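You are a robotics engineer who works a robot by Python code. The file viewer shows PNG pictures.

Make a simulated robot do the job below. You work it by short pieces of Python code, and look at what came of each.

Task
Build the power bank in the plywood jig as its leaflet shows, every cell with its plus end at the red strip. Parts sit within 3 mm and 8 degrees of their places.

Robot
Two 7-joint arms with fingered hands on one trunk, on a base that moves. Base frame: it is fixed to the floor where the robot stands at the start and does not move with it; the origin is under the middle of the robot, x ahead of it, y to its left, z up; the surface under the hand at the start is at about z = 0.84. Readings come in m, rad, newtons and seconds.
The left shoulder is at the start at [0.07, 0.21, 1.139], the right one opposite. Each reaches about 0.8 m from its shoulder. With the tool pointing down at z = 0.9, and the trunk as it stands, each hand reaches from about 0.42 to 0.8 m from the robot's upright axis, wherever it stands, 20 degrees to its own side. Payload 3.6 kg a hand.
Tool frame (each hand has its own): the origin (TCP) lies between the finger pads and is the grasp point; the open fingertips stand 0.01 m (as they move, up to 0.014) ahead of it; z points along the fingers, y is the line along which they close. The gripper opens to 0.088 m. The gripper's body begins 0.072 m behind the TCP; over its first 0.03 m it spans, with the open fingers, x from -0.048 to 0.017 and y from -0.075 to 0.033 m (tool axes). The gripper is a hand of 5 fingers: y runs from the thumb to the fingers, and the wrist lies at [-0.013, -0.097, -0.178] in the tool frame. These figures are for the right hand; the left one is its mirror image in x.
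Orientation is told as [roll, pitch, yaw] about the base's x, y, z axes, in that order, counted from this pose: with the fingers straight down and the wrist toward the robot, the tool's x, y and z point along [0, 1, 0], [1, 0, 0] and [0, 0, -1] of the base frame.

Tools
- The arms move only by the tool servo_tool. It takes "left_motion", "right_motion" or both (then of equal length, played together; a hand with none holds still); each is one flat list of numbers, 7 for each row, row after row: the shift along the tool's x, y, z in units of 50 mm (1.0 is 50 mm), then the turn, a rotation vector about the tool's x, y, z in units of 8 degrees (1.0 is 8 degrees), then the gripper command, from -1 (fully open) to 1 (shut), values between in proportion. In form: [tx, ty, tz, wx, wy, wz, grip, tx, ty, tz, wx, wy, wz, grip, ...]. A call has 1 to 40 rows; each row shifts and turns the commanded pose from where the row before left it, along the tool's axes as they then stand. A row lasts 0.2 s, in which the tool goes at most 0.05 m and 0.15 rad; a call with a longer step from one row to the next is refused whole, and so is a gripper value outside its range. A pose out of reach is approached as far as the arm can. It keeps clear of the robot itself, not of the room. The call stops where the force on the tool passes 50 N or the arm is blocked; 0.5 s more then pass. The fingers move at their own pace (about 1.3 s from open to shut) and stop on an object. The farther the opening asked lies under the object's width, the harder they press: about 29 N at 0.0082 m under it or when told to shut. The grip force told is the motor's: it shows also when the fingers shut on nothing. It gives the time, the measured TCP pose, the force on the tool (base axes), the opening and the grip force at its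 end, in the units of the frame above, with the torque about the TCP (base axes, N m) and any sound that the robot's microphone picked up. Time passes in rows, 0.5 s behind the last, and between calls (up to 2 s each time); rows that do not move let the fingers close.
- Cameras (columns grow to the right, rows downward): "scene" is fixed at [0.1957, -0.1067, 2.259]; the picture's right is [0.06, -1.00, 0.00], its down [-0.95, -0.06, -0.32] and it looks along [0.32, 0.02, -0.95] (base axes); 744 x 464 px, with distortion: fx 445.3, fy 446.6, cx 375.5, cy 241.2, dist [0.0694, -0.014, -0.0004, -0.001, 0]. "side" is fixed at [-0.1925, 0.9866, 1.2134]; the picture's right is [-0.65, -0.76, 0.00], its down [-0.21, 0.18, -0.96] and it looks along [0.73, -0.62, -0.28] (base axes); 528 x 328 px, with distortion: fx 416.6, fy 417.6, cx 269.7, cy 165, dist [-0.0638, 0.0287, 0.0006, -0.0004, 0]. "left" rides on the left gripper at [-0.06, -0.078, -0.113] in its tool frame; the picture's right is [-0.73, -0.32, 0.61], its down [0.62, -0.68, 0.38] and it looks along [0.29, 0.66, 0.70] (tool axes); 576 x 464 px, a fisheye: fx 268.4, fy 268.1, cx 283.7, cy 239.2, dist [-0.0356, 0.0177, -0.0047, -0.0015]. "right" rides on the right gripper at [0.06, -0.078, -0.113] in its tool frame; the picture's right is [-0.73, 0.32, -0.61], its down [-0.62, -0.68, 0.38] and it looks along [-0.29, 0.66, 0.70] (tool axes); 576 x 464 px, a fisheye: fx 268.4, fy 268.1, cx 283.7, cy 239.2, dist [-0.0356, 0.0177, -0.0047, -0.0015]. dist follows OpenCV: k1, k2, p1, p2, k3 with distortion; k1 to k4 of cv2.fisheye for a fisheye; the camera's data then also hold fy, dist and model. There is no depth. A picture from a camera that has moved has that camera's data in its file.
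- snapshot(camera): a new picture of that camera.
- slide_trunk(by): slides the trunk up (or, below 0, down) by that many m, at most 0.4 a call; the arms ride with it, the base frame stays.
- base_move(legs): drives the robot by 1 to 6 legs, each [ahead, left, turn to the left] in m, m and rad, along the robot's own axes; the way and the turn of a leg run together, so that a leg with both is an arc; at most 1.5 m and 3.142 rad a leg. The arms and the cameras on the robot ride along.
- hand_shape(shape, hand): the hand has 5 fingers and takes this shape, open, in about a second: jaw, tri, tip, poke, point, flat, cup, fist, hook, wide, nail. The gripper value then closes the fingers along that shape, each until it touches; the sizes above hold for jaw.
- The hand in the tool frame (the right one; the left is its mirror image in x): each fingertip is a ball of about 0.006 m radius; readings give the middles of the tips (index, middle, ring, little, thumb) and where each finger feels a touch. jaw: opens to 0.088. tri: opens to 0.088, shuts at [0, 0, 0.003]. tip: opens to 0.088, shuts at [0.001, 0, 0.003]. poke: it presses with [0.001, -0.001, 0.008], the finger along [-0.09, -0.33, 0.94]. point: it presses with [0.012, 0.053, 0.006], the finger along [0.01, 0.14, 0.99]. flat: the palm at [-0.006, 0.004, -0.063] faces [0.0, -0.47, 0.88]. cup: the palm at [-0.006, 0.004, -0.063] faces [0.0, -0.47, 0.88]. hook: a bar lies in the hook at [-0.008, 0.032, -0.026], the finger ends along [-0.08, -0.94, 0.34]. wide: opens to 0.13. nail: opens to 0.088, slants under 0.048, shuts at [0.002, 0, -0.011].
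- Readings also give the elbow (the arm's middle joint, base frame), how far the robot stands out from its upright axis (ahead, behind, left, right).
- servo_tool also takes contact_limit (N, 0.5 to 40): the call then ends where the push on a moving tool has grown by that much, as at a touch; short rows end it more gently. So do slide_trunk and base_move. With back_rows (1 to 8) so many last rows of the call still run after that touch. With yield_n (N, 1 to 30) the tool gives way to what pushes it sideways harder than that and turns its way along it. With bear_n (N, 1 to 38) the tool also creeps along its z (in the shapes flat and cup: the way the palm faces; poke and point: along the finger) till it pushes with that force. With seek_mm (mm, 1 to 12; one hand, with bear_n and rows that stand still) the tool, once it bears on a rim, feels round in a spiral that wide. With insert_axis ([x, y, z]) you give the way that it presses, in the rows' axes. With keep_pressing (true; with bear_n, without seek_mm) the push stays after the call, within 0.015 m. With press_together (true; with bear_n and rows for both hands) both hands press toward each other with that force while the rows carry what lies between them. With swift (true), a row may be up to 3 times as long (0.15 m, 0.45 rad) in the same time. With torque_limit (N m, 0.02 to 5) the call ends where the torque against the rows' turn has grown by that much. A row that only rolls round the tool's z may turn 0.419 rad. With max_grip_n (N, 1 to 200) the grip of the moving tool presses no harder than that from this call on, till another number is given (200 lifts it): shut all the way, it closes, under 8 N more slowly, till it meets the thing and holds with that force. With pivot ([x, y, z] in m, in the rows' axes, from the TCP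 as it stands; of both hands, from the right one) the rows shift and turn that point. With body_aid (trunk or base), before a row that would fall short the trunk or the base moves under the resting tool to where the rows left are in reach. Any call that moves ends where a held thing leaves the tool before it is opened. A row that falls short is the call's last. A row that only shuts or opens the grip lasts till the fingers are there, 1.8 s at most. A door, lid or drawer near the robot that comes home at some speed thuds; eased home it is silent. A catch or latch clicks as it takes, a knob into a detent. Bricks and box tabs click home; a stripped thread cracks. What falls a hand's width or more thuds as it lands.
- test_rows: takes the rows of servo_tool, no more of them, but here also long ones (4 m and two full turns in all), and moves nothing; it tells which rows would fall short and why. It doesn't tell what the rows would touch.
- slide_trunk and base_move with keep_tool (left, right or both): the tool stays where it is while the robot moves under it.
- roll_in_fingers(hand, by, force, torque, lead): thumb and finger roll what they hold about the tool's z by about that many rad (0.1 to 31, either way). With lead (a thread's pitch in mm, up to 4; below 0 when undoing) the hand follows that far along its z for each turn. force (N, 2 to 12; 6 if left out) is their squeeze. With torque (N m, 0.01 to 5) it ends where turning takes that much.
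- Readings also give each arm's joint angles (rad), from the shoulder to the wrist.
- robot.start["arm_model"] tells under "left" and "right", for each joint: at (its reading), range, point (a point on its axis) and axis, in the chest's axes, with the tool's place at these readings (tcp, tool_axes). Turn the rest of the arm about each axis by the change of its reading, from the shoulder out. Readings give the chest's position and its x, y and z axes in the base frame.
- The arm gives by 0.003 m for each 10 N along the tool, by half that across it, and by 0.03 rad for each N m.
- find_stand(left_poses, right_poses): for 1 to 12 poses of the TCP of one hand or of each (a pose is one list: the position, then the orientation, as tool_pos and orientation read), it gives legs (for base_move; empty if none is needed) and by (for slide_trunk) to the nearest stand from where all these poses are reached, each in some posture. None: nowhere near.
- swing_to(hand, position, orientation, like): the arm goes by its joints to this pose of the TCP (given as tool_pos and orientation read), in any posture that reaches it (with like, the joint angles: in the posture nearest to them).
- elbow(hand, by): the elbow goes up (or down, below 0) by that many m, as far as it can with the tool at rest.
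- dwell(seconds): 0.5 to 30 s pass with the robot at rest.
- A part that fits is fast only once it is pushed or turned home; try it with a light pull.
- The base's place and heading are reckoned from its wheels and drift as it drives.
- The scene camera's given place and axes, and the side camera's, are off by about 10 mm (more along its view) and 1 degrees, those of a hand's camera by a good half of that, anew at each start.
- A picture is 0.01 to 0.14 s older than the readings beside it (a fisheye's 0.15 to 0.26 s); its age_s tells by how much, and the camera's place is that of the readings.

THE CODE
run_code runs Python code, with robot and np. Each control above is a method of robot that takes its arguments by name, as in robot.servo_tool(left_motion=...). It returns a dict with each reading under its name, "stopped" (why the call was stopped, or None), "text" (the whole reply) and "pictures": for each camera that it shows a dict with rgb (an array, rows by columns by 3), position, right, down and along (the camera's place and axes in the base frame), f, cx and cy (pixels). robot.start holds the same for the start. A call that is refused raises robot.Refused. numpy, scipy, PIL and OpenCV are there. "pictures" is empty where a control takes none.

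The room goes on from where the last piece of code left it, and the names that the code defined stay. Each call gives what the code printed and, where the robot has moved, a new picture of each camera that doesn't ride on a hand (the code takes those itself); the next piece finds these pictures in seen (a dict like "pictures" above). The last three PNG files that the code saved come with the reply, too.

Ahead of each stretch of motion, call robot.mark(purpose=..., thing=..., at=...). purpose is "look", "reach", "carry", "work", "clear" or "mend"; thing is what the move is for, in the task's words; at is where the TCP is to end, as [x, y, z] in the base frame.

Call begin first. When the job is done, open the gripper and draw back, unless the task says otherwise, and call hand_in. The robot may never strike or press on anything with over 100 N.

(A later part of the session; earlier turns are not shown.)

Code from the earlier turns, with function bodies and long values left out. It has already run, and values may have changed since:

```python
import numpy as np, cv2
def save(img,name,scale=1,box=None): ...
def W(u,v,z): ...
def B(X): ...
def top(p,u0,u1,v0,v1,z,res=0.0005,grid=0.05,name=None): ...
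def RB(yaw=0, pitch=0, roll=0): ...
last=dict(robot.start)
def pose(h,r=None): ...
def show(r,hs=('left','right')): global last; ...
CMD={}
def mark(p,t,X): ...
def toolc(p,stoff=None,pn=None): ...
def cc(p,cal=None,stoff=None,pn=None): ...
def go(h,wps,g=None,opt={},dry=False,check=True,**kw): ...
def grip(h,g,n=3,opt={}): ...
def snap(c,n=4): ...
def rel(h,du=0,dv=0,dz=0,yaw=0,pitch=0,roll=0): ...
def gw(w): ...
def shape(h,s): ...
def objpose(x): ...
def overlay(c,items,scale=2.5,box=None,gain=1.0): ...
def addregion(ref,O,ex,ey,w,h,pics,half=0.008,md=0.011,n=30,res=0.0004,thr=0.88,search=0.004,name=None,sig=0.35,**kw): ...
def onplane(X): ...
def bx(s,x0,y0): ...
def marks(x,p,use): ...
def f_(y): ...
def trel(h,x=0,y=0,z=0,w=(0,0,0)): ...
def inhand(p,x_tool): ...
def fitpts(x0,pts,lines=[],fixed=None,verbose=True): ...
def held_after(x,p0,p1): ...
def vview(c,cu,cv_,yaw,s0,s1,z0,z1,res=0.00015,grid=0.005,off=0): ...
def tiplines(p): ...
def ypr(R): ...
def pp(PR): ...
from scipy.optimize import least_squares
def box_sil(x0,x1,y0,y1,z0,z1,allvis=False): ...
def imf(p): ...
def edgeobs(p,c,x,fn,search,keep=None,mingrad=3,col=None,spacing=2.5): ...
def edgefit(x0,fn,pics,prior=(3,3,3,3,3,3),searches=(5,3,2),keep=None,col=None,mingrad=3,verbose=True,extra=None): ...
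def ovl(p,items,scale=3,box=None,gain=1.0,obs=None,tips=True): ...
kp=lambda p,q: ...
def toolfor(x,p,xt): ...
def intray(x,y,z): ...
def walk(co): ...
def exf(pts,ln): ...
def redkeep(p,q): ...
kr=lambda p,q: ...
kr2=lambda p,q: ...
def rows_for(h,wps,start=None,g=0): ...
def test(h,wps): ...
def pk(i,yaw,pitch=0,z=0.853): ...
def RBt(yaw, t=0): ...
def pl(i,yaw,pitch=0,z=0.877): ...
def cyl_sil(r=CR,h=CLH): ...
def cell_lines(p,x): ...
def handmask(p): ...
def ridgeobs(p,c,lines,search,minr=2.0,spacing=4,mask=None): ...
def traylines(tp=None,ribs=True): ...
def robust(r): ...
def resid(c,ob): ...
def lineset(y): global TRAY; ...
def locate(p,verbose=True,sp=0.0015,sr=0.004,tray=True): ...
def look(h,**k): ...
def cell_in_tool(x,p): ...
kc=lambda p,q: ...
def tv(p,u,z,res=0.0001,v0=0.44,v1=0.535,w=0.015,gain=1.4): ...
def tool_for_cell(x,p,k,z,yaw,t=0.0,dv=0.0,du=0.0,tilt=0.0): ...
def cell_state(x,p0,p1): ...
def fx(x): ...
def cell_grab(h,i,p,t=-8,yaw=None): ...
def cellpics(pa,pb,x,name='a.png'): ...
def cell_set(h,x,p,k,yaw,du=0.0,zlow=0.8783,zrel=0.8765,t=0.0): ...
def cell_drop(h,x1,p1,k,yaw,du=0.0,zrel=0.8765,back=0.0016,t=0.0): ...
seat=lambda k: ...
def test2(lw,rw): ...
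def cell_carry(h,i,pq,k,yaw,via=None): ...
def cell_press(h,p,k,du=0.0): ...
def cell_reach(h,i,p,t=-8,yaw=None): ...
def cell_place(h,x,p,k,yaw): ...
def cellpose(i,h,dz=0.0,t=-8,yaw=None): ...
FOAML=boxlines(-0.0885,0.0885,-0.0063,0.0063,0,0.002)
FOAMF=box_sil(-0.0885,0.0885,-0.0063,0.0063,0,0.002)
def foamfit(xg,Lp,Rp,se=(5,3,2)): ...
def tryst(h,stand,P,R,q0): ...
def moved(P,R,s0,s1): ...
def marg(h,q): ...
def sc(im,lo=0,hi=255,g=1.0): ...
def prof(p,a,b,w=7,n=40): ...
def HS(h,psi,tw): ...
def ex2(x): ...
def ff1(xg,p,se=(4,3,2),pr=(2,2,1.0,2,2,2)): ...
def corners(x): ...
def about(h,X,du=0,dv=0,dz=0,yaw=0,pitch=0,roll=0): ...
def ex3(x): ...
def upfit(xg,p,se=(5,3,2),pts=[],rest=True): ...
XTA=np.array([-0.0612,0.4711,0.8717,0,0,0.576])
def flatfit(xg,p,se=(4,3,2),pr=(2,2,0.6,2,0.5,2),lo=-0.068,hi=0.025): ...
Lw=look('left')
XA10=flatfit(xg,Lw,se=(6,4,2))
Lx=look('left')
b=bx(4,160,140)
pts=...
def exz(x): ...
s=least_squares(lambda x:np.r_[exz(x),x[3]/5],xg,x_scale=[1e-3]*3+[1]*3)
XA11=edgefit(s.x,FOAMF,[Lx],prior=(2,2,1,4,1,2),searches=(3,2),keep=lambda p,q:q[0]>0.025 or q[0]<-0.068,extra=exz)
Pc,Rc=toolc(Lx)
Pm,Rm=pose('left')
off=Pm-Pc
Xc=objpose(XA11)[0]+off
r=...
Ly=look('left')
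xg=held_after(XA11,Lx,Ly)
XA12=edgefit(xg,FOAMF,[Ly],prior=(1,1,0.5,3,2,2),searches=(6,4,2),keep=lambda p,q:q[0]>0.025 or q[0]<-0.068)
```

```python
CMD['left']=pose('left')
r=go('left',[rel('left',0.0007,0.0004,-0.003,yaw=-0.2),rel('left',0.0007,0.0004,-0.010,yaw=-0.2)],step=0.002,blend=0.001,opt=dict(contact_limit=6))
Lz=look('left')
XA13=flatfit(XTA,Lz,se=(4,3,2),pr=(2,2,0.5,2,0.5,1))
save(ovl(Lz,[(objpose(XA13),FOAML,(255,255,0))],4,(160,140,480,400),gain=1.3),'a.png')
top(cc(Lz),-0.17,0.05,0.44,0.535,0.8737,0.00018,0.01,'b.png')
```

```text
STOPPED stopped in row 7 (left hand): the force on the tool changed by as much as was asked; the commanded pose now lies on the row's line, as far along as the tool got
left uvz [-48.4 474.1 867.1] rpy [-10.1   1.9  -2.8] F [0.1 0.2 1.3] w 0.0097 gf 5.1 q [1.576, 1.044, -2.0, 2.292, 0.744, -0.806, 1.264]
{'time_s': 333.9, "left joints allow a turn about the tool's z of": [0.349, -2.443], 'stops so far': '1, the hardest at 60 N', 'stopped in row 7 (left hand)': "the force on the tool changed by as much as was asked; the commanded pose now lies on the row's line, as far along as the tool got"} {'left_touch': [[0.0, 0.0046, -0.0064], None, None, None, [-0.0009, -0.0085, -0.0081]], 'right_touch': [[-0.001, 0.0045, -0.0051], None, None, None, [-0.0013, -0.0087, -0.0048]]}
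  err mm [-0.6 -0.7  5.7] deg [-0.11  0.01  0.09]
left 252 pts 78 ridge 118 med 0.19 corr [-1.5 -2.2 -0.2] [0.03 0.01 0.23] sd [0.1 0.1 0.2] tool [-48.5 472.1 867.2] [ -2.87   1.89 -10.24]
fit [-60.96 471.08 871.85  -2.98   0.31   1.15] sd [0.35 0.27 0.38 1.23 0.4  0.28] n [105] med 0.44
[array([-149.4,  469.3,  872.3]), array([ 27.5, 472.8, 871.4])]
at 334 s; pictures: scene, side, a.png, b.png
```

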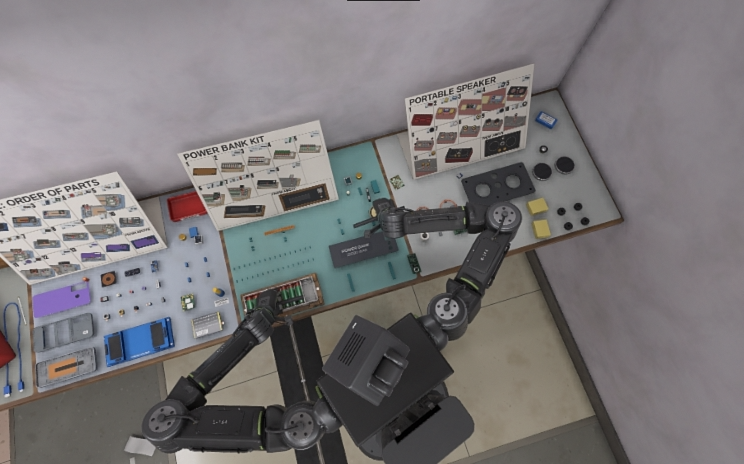

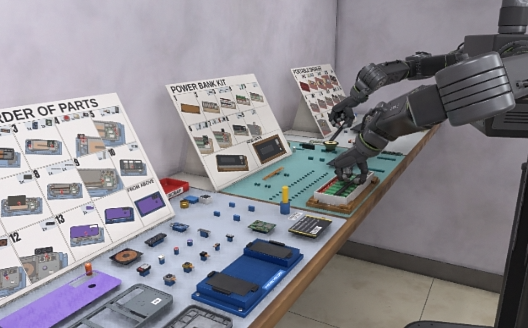

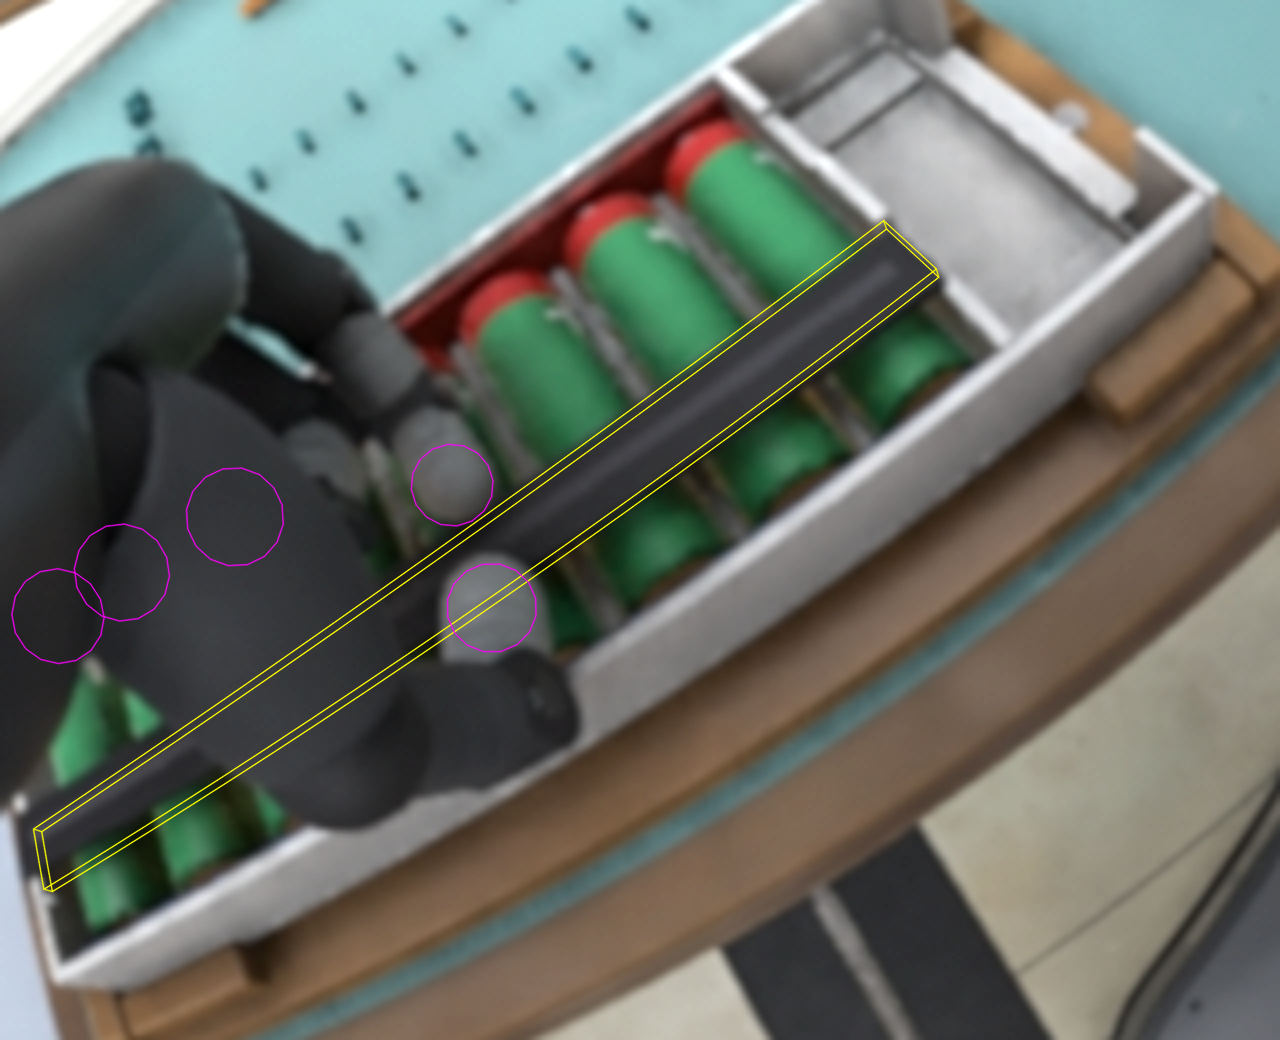

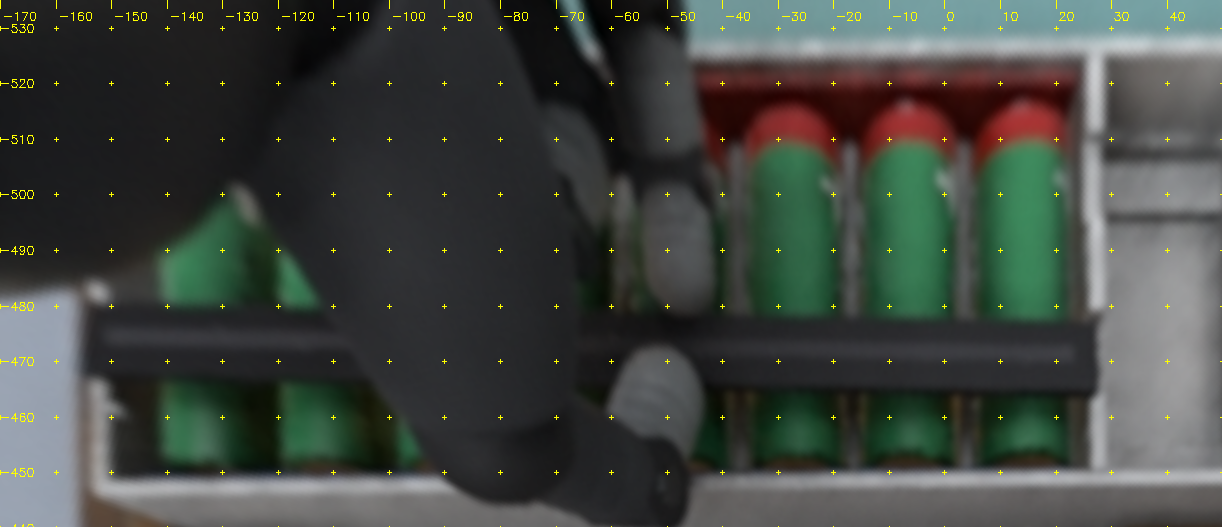

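```python
pts=[(Lz,b(941,283),np.array([0.0885,-0.0063,0.0])),(Lz,b(886,221),np.array([0.0885,0.0063,0.002])),(Lz,b(26,878),np.array([-0.0885,-0.0063,0.001])),(Lz,b(15,815),np.array([-0.0885,0.0063,0.002]))]
def exz(x):
    O,Ro=objpose(x); return list(exf(pts,[])(x))+[(B(O+Ro@np.array([0.08,0,0]))[2]-0.872)/0.0005]
s=least_squares(lambda x:np.r_[exz(x),x[3]/5],XTA,x_scale=[1e-3]*3+[1]*3); print(fx(s.x))
XA13=edgefit(s.x,FOAMF,[Lz],prior=(2,2,1,4,1,2),searches=(3,2),keep=lambda p,q:q[0]>0.025 or q[0]<-0.068,extra=exz); corners(XA13)
save(ovl(Lz,[(objpose(XA13),FOAML,(255,255,0))],4,(150,140,480,400),gain=1.3),'a.png')
Sd=snap('side',n=8)
save(overlay(cc(Sd),[],14,(305,160,385,210),1.3),'b.png')
save(sc(Lz['rgb'],0,170,0.7),'c.png',14,(150,320,220,395))
```

```text
[-61.2 471.5 874.2  -1.9   1.5   0.2]
fit [-61.11 471.34 874.19  -7.29   1.64   0.22] sd [0.21 0.15 0.21 0.85 0.23 0.16] n [110] med 0.29
  end -1 [array([-149.5,  464.9,  878.5]), array([-149.6,  477.4,  876.9])]
  end 1 [array([ 27.4, 465.6, 873.5]), array([ 27.3, 478.1, 871.9])]
at 334 s; pictures: a.png, b.png, c.png
```

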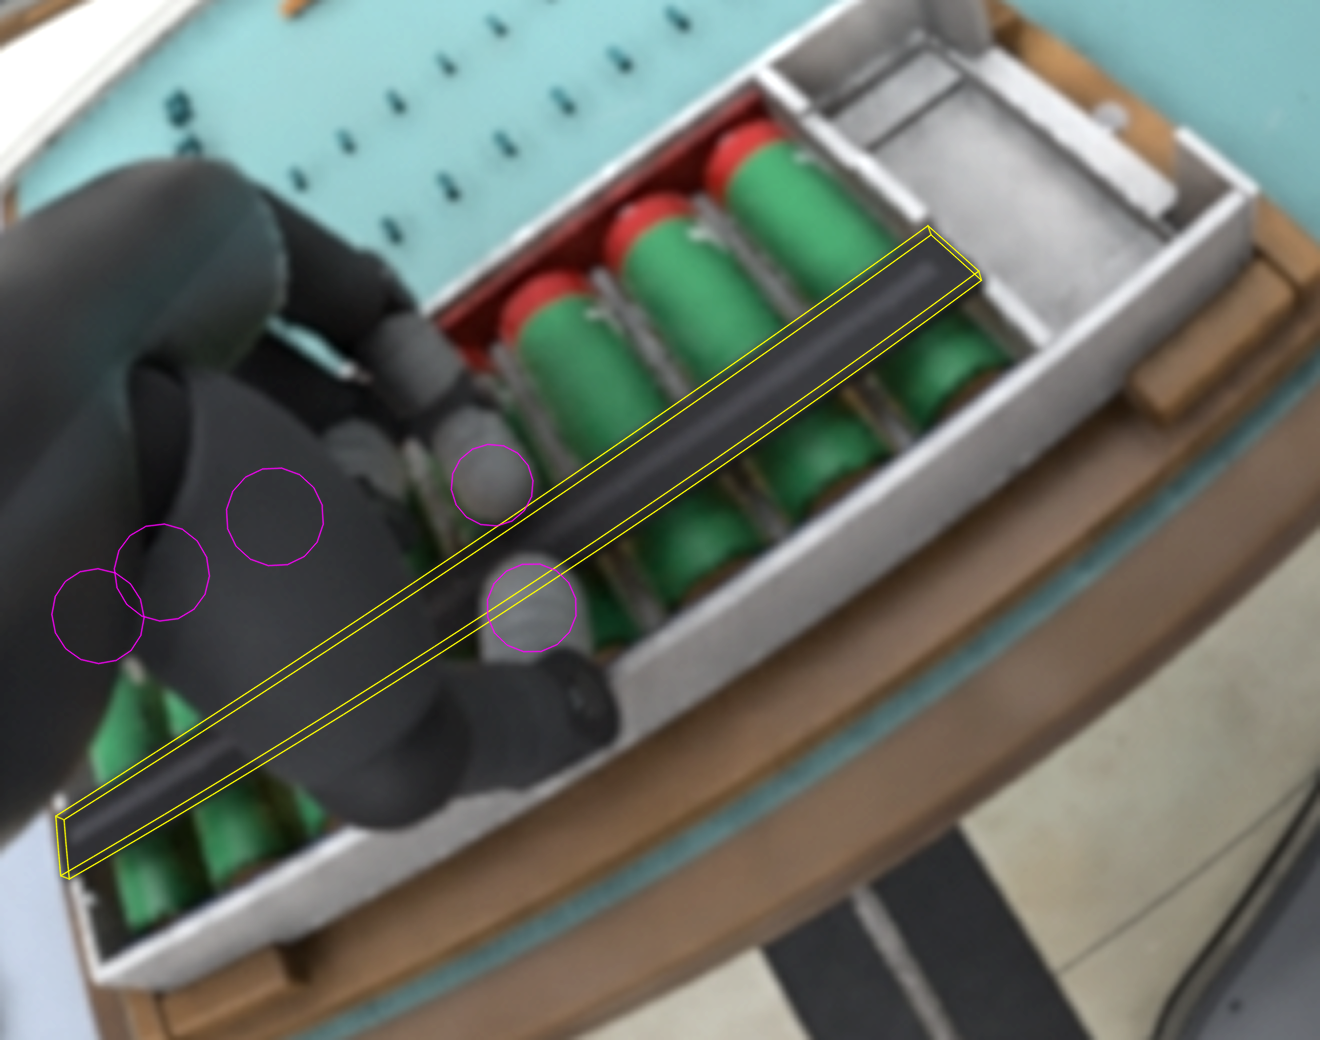

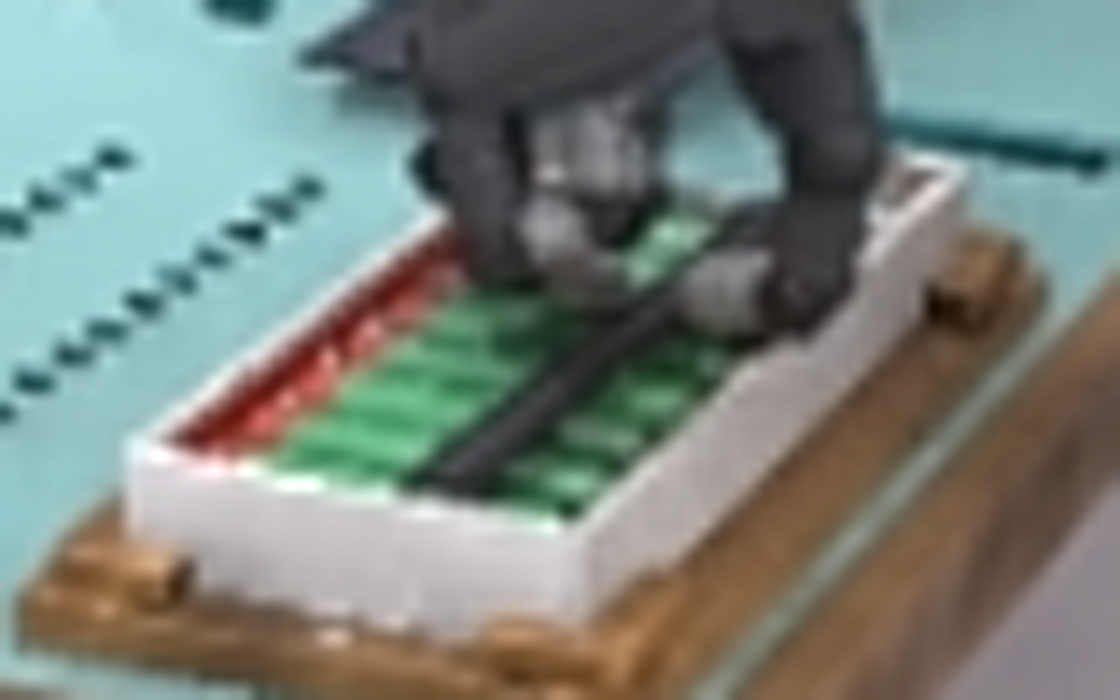

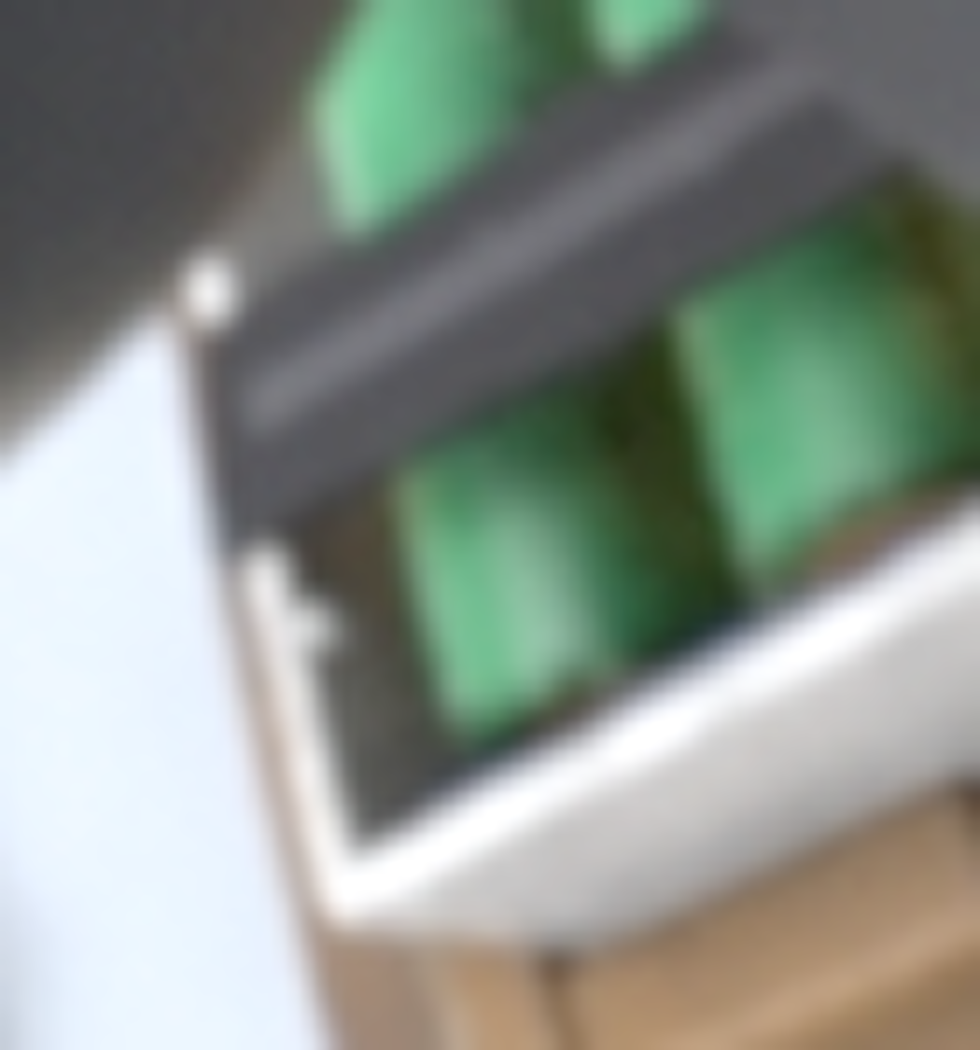

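```python
CMD['left']=pose('left')
r=go('left',[rel('left',0,0,0,yaw=0.4)],nmin=1)
r=grip('left',gw(0.017),1)
CMD['left']=pose('left'); P,R=CMD['left']
r=go('left',[(P+W(0,0,0.008),R),(P+W(-0.012,0.002,0.028),RB(0.5))],step=0.012)
La=look('left')
XA14=flatfit(XTA,La,se=(4,3,2),pr=(2,2,0.5,3,0.5,1),hi=0.01,lo=-0.055)
save(ovl(La,[(objpose(XA14),FOAML,(255,255,0))],4,(160,140,480,400),gain=1.3),'a.png')
top(cc(La),-0.17,0.05,0.44,0.535,0.8737,0.00018,0.01,'b.png')
```

```text
left uvz [-48.  474.3 867.1] rpy [-10.1   1.9  -2.8] F [-0.2 -1.   2.2] w 0.0097 gf 4.8 q [1.576, 1.042, -1.998, 2.292, 0.744, -0.808, 1.265]
{'time_s': 334.3, "left joints allow a turn about the tool's z of": [0.349, -2.443], 'stops so far': '1, the hardest at 60 N'} {'left_touch': [[0.0005, 0.0048, -0.0061], None, None, None, [-0.0005, -0.0074, -0.0078]], 'right_touch': [[-0.0014, 0.0048, -0.005], None, None, None, [-0.001, -0.0088, -0.0047]]}
  err mm [0.4 0.2 0. ] deg [ 0.   0.  -0.4]
left uvz [-48.2 474.5 866.8] rpy [-10.1   1.9  -2.8] F [-0.2 -0.3 -0.2] w 0.017 gf 0.0 q [1.574, 1.042, -1.998, 2.292, 0.742, -0.806, 1.264]
{'time_s': 335.8, "left joints allow a turn about the tool's z of": [0.349, -2.443], 'stops so far': '1, the hardest at 60 N'} {'left_mean force': [-0.34, 0.15, 0.84], 'right_mean force': [0.2, 0.03, -0.32], 'right_touch': [[-0.0008, 0.0048, -0.0049], None, None, None, [-0.0018, -0.009, -0.0054]]}
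  tips [[-0.0014, 0.0143, -0.0105], [0.0069, -0.0038, -0.0394], [0.0204, -0.0057, -0.0474], [0.0306, -0.0077, -0.0531], [-0.0019, -0.0153, -0.0122]]
left uvz [-60.1 476.9 895.6] rpy [-0.2 -0.1  0.7] F [-0.2 -0.3  1. ] w 0.017 gf 0.1 q [1.637, 1.005, -1.967, 2.375, 0.695, -1.065, 1.326]
{'time_s': 337.1, "left joints allow a turn about the tool's z of": [0.698, -1.92], 'stops so far': '1, the hardest at 60 N'} {'right_touch': [[-0.0009, 0.0054, -0.0041], None, None, None, [-0.0019, -0.009, -0.0047]]}
  err mm [0.1 0.4 0.8] deg [ 0.12 -0.17  0.18]
left 254 pts 87 ridge 124 med 0.2 corr [-0.4 -2.1 -0.9] [-0.32 -0.09  0.12] sd [0.1 0.1 0.2] tool [-59.6 474.1 894.6] [ 0.66  0.01 -0.58]
fit [-60.8  472.83 871.94   2.41   0.23  -0.43] sd [0.25 0.26 0.41 1.52 0.38 0.24] n [112] med 0.17
[array([-149.3,  473.5,  872.3]), array([ 27.7, 472.2, 871.6])]
at 337 s; pictures: scene, side, a.png, b.png
```

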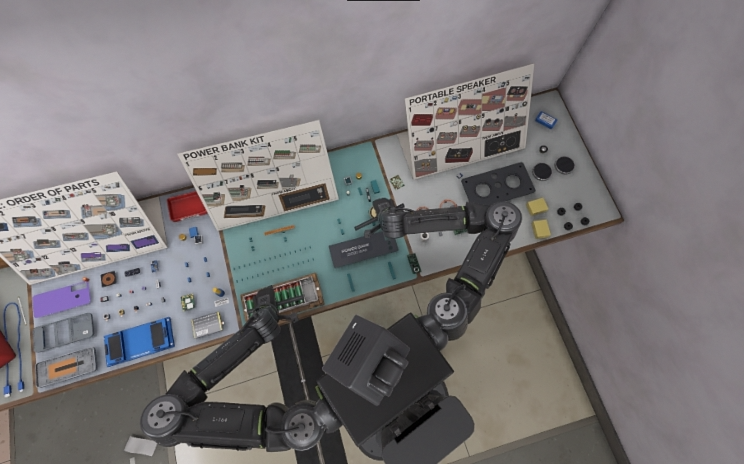

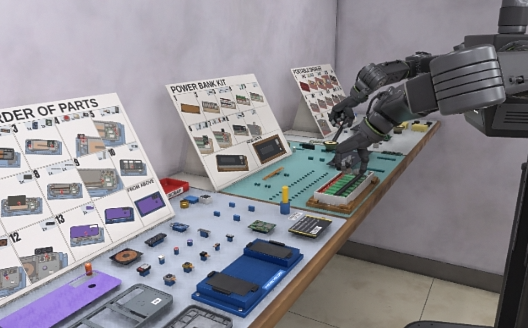

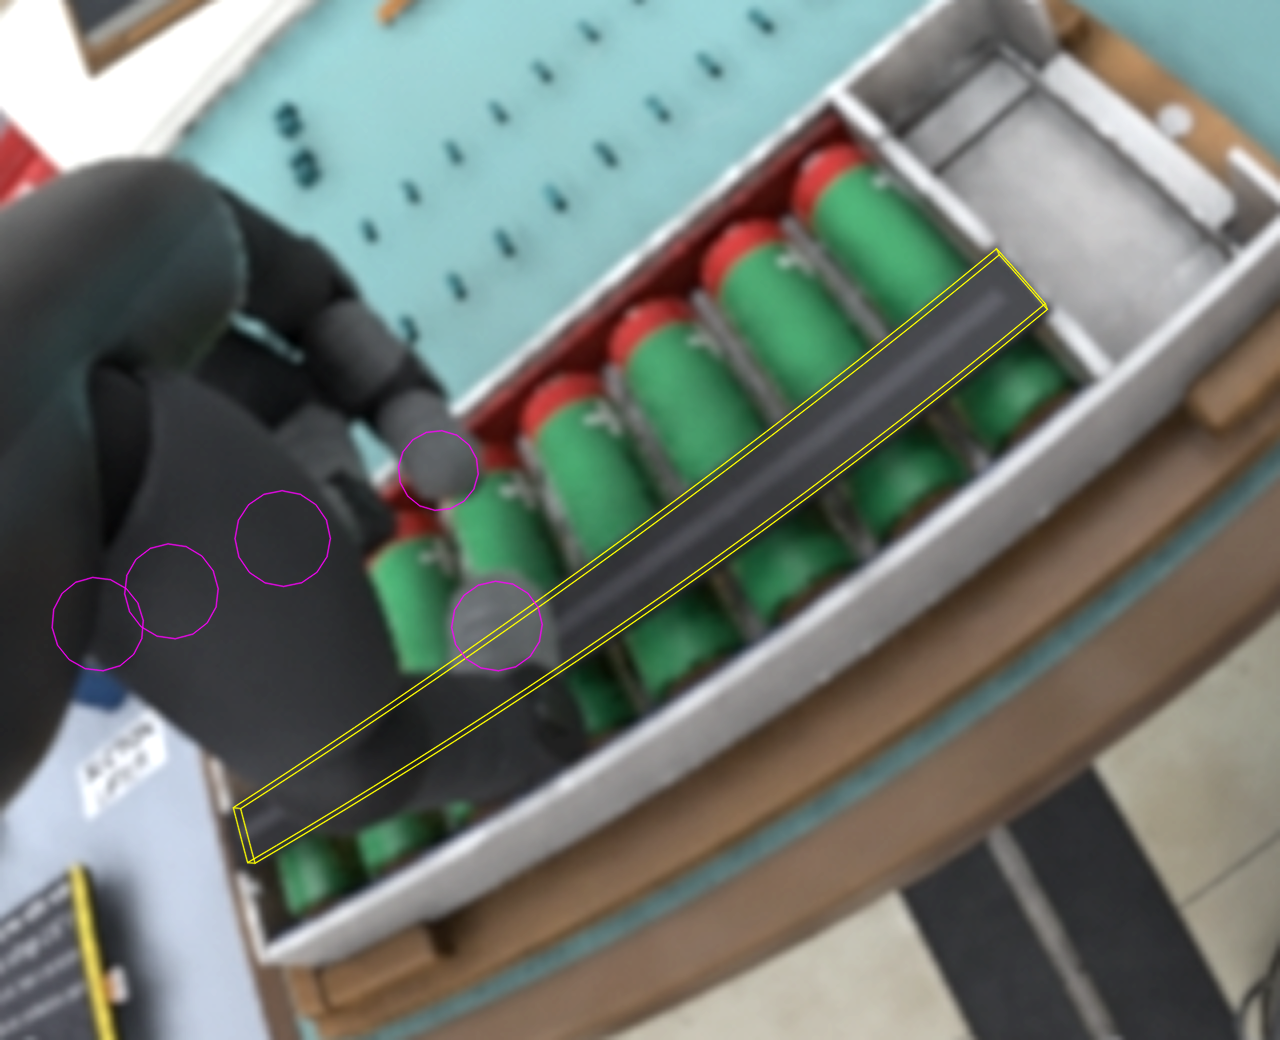

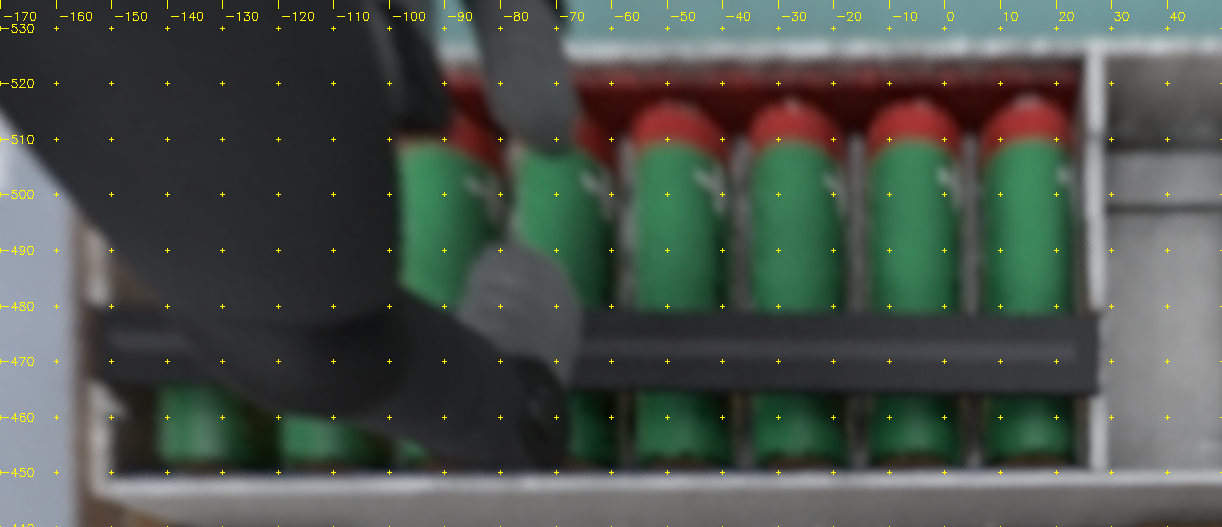

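```python
r=shape('left','poke')
Pc,Rc=toolc(La); Pm,Rm=pose('left'); CMD['left']=(Pm,Rm); off=Pm-Pc
mark('work','first foam strip',W(-0.127,0.474,0.882))
r=go('left',[(W(-0.129,0.478,0.890)+off,Rm)],step=0.025,hold=1)
print(r['left_fingertips'])
Lb=look('left')
P,R=toolc(Lb); print(np.round(B(P+R@np.array(last['left_fingertips'][0]))*1000,1))
save(ovl(Lb,[(objpose(XTA),FOAML,(255,255,0))],6,(230,200,430,360),gain=1.3),'a.png')
top(cc(Lb),-0.17,0.05,0.44,0.535,0.8737,0.00018,0.01,'b.png')
```

```text
left uvz [-60.2 476.7 895.7] rpy [-0.2 -0.1  0.7] F [-0.7  0.7 -0.5] w 0.0 gf 0.1 q [1.637, 1.005, -1.967, 2.375, 0.696, -1.065, 1.326]
{'time_s': 338.7, 'stops so far': '1, the hardest at 60 N'} {'right_touch': [[-0.0011, 0.0051, -0.0044], None, None, None, [-0.0009, -0.0082, -0.0048]]}
  tips [[-0.0023, -0.0047, 0.0012], [0.0079, -0.0029, -0.0357], [0.0213, -0.0056, -0.0412], [0.0319, -0.0069, -0.0488], [-0.0133, 0.0038, -0.0319]]
left uvz [-128.7  481.7  890.8] rpy [-0.2 -0.1  0.7] F [0.4 0.3 0.7] w 0.0 gf 0.0 q [1.688, 1.192, -1.983, 2.278, 0.836, -0.901, 1.045]
{'time_s': 340.1, "left joints allow a turn about the tool's z of": [2.618, -2.269], 'stops so far': '1, the hardest at 60 N'} {'right_touch': [[-0.0012, 0.0045, -0.0051], None, None, None, [-0.0008, -0.0089, -0.0055]]}
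  err mm [ 0.8  1.  -0.3] deg [ 0.   -0.06 -0.  ]
[[-0.002, 0.0, 0.0036], [0.0073, -0.003, -0.0389], [0.0212, -0.0063, -0.0459], [0.032, -0.0068, -0.0507], [-0.005, -0.0021, -0.0345]]
left 255 pts 56 ridge 154 med 0.17 corr [-1.8 -3.1  1.2] [-0.12  0.11  0.22] sd [0.1 0.2 0.3] tool [-128.2  478.4  891.4] [ 0.62  0.09 -0.39]
[-126.1  478.4  887.8]
at 340 s; pictures: scene, side, a.png, b.png
```

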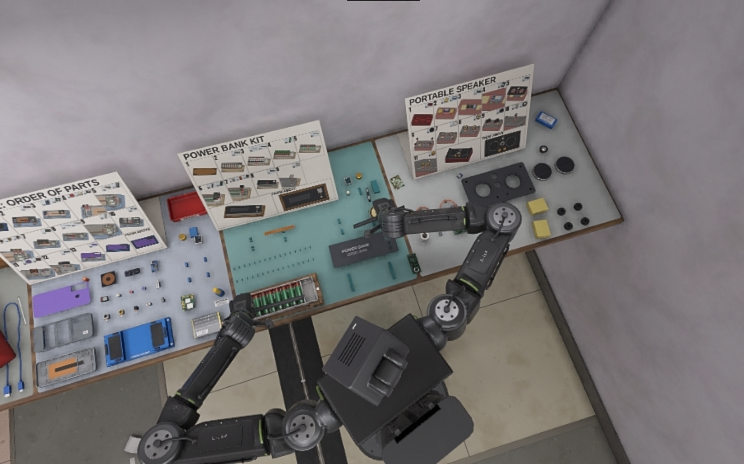

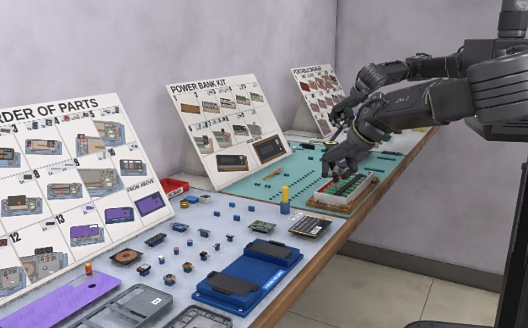

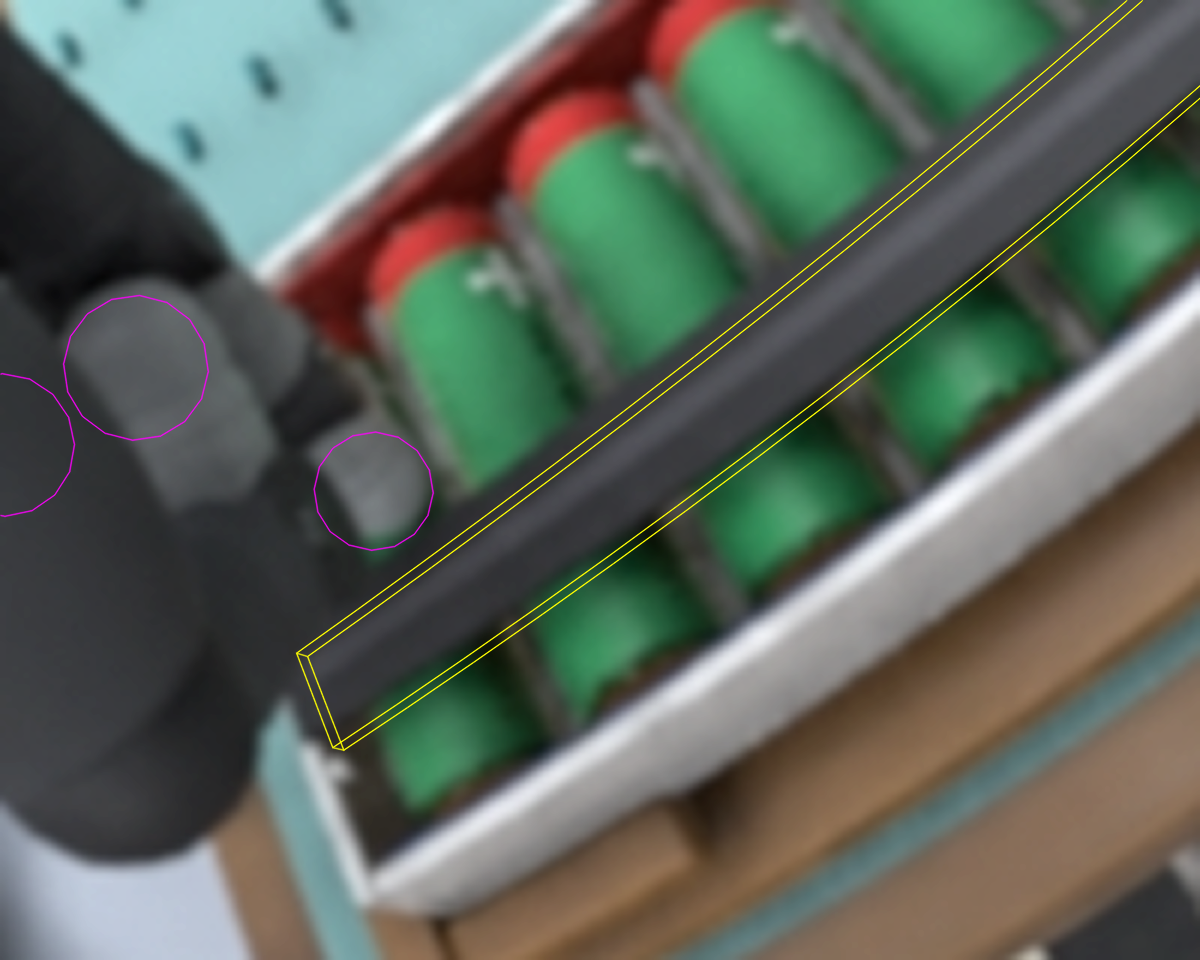

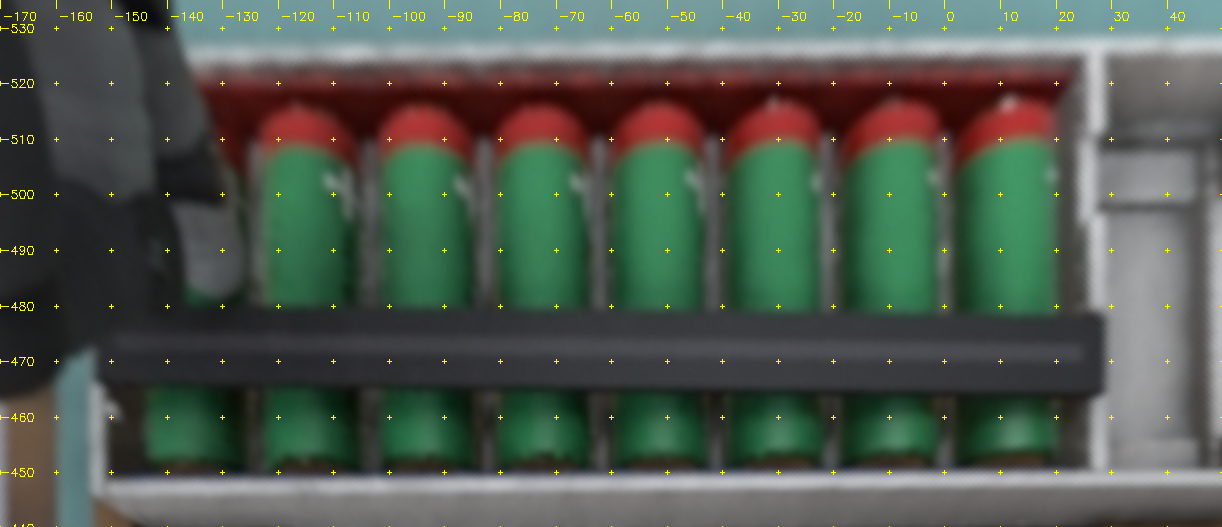

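```python
CMD['left']=pose('left')
r=go('left',[rel('left',0,0.003,-0.0045),rel('left',0,0.003,-0.008),rel('left',0,-0.002,-0.009),rel('left',0,-0.0025,-0.014)],step=0.002,blend=0.001,opt=dict(contact_limit=8))
print(r['left_fingertips'])
Lc=look('left')
P,R=toolc(Lc); print(np.round(B(P+R@np.array(last['left_fingertips'][0]))*1000,1))
save(ovl(Lc,[(objpose(XTA),FOAML,(255,255,0))],6,(230,200,430,360),gain=1.3),'a.png')
top(cc(Lc),-0.17,0.05,0.44,0.535,0.8737,0.00018,0.01,'b.png')
```

```text
STOPPED stopped in row 11 (left hand): the force on the tool changed by as much as was asked; the commanded pose now lies on the row's line, as far along as the tool got
left uvz [-129.3  479.7  881.4] rpy [-0.2 -0.1  0.7] F [1.2 0.6 1.7] w 0.0 gf 0.1 q [1.663, 1.19, -2.0, 2.271, 0.791, -0.883, 1.066]
{'time_s': 343.0, "left joints allow a turn about the tool's z of": [2.793, -2.094], 'stops so far': '1, the hardest at 60 N', 'stopped in row 11 (left hand)': "the force on the tool changed by as much as was asked; the commanded pose now lies on the row's line, as far along as the tool got"} {'left_touch': [[-0.0017, 0.0003, 0.0077], None, None, None, None], 'right_touch': [[-0.0011, 0.0044, -0.0047], None, None, None, [-0.0005, -0.0087, -0.005]]}
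  err mm [-0.6  0.5  4.6] deg [-0.    0.06  0.  ]
[[-0.002, 0.0, 0.0036], [0.0073, -0.003, -0.0389], [0.0212, -0.0063, -0.0459], [0.032, -0.0068, -0.0507], [-0.005, -0.0021, -0.0345]]
left 256 pts 47 ridge 144 med 0.13 corr [-2.1 -1.1 -0.1] [0.06 0.09 0.14] sd [0.2 0.3 0.3] tool [-130.8  476.6  882.2] [ 0.66  0.05 -0.22]
[-128.8  476.6  878.6]
at 343 s; pictures: scene, side, a.png, b.png
```

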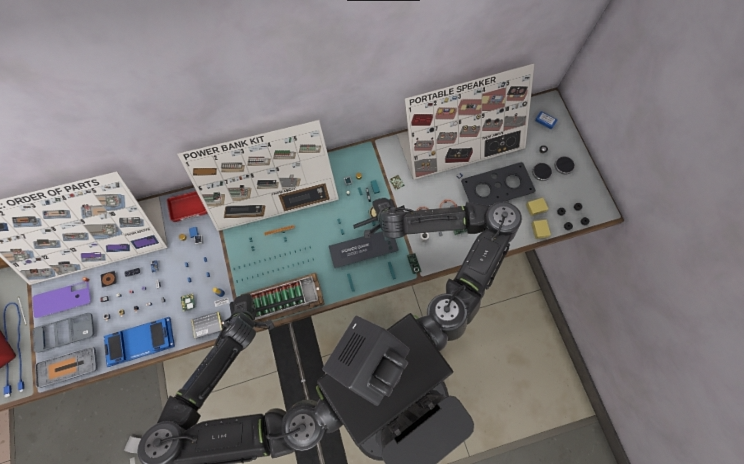

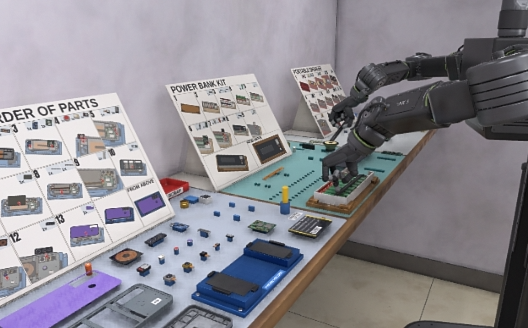

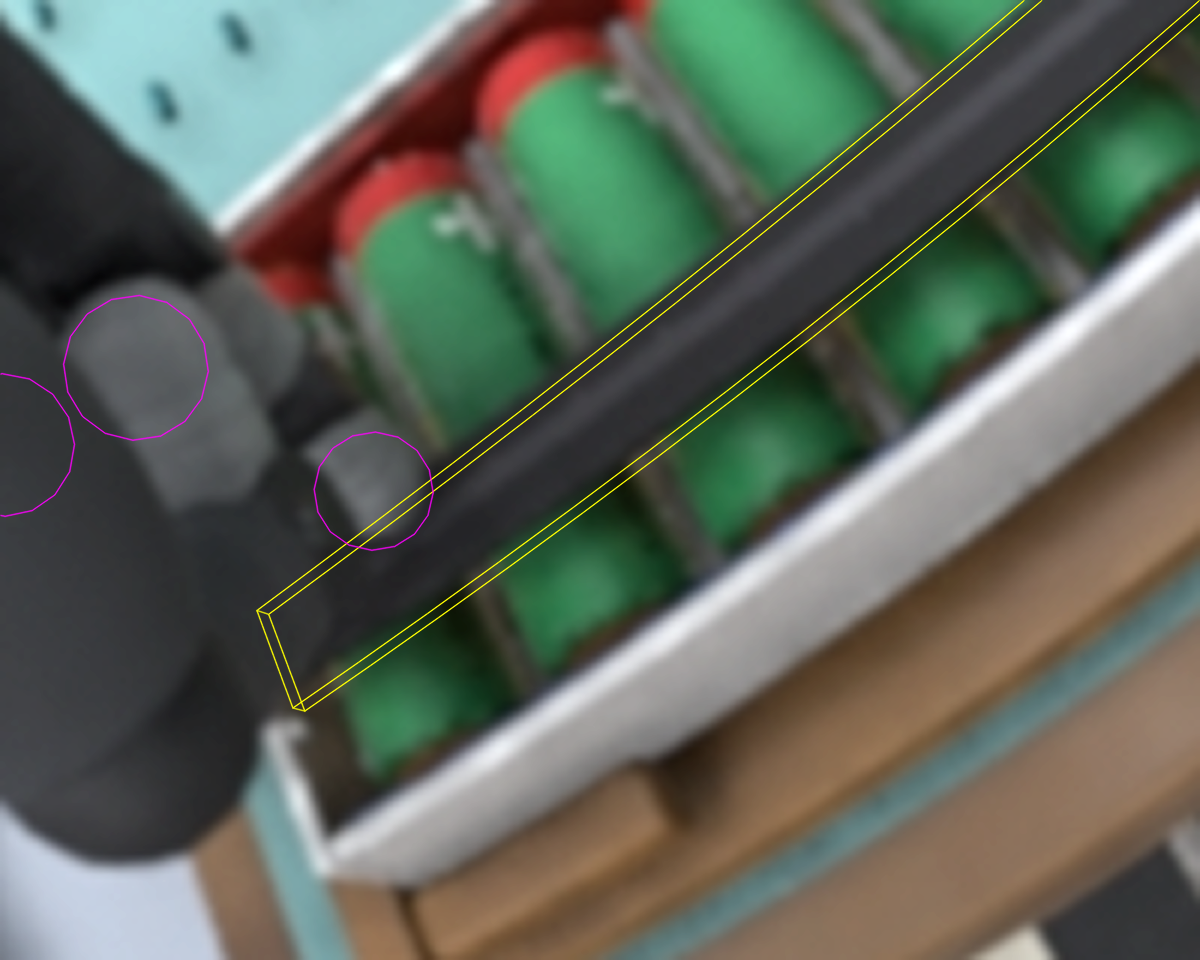

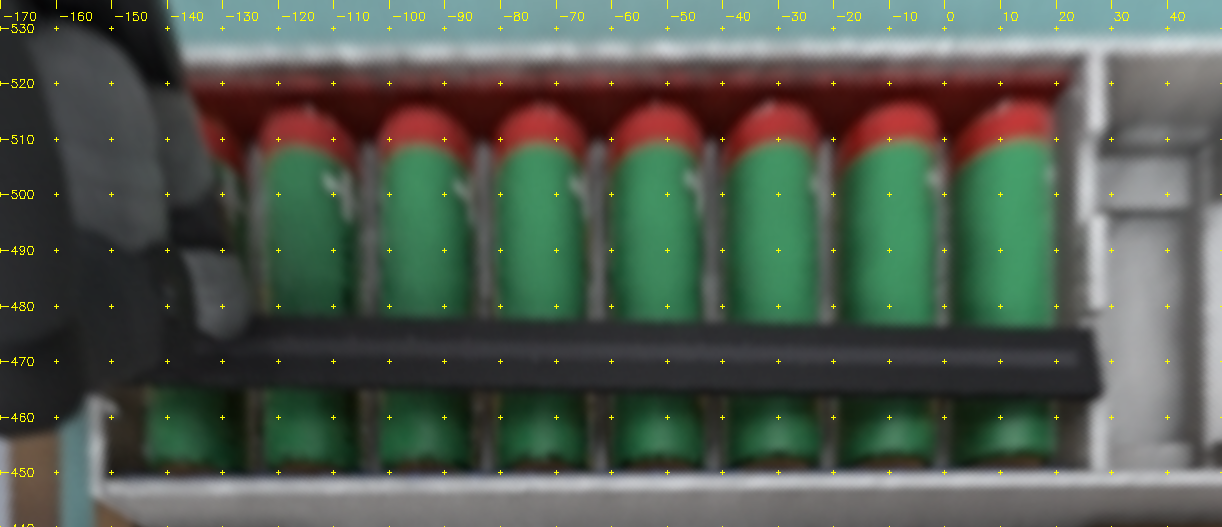

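```python
r=robot.dwell(seconds=0.5); show(r,('left',))
Ld=look('left'); Sd=snap('side',n=8)
xg=XTA.copy(); xg[3]=-8; xg[2]+=0.001
XA15=edgefit(xg,FOAMF,[Ld],prior=(2,2,1,8,0.7,1),searches=(4,3,2),keep=lambda p,q:q[0]>-0.055); corners(XA15)
save(ovl(Ld,[(objpose(XA15),FOAML,(255,255,0))],4,(240,100,540,360),gain=1.3),'a.png')
save(sc(Sd['rgb'],0,230,0.8),'b.png',14,(305,160,385,210))
save(sc(Ld['rgb'],0,200,0.8),'c.png',12,(440,100,540,190))
```

```text
left uvz [-129.3  479.5  881.5] rpy [-0.2 -0.1  0.7] F [-0.4  1.8  1.7] w 0.0 gf 0.1 q [1.663, 1.19, -1.998, 2.271, 0.791, -0.883, 1.066]
{'time_s': 343.5, 'stops so far': '1, the hardest at 60 N'} {'left_mean force': [1.25, 0.01, 2.0], 'left_touch': [[-0.0012, 0.0003, 0.0064], None, None, None, None], 'right_mean force': [-0.12, -0.15, 0.13], 'right_touch': [[-0.0006, 0.0061, -0.0052], None, None, None, [-0.0009, -0.0093, -0.0047]]}
left 257 pts 47 ridge 144 med 0.13 corr [-2.2 -1.   0.1] [0.04 0.12 0.14] sd [0.2 0.3 0.3] tool [-130.8  476.4  882.5] [ 0.66  0.08 -0.26]
fit [-60.97 471.25 872.69 -14.11   0.63  -0.45] sd [0.9  0.56 0.9  0.76 0.56 0.35] n [185] med 0.09
  end -1 [array([-149.5,  466.1,  876.2]), array([-149.4,  478.3,  873.1])]
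  end 1 [array([ 27.5, 464.7, 874.2]), array([ 27.6, 476.9, 871.2])]
at 344 s; pictures: scene, side, a.png, b.png, c.png
```

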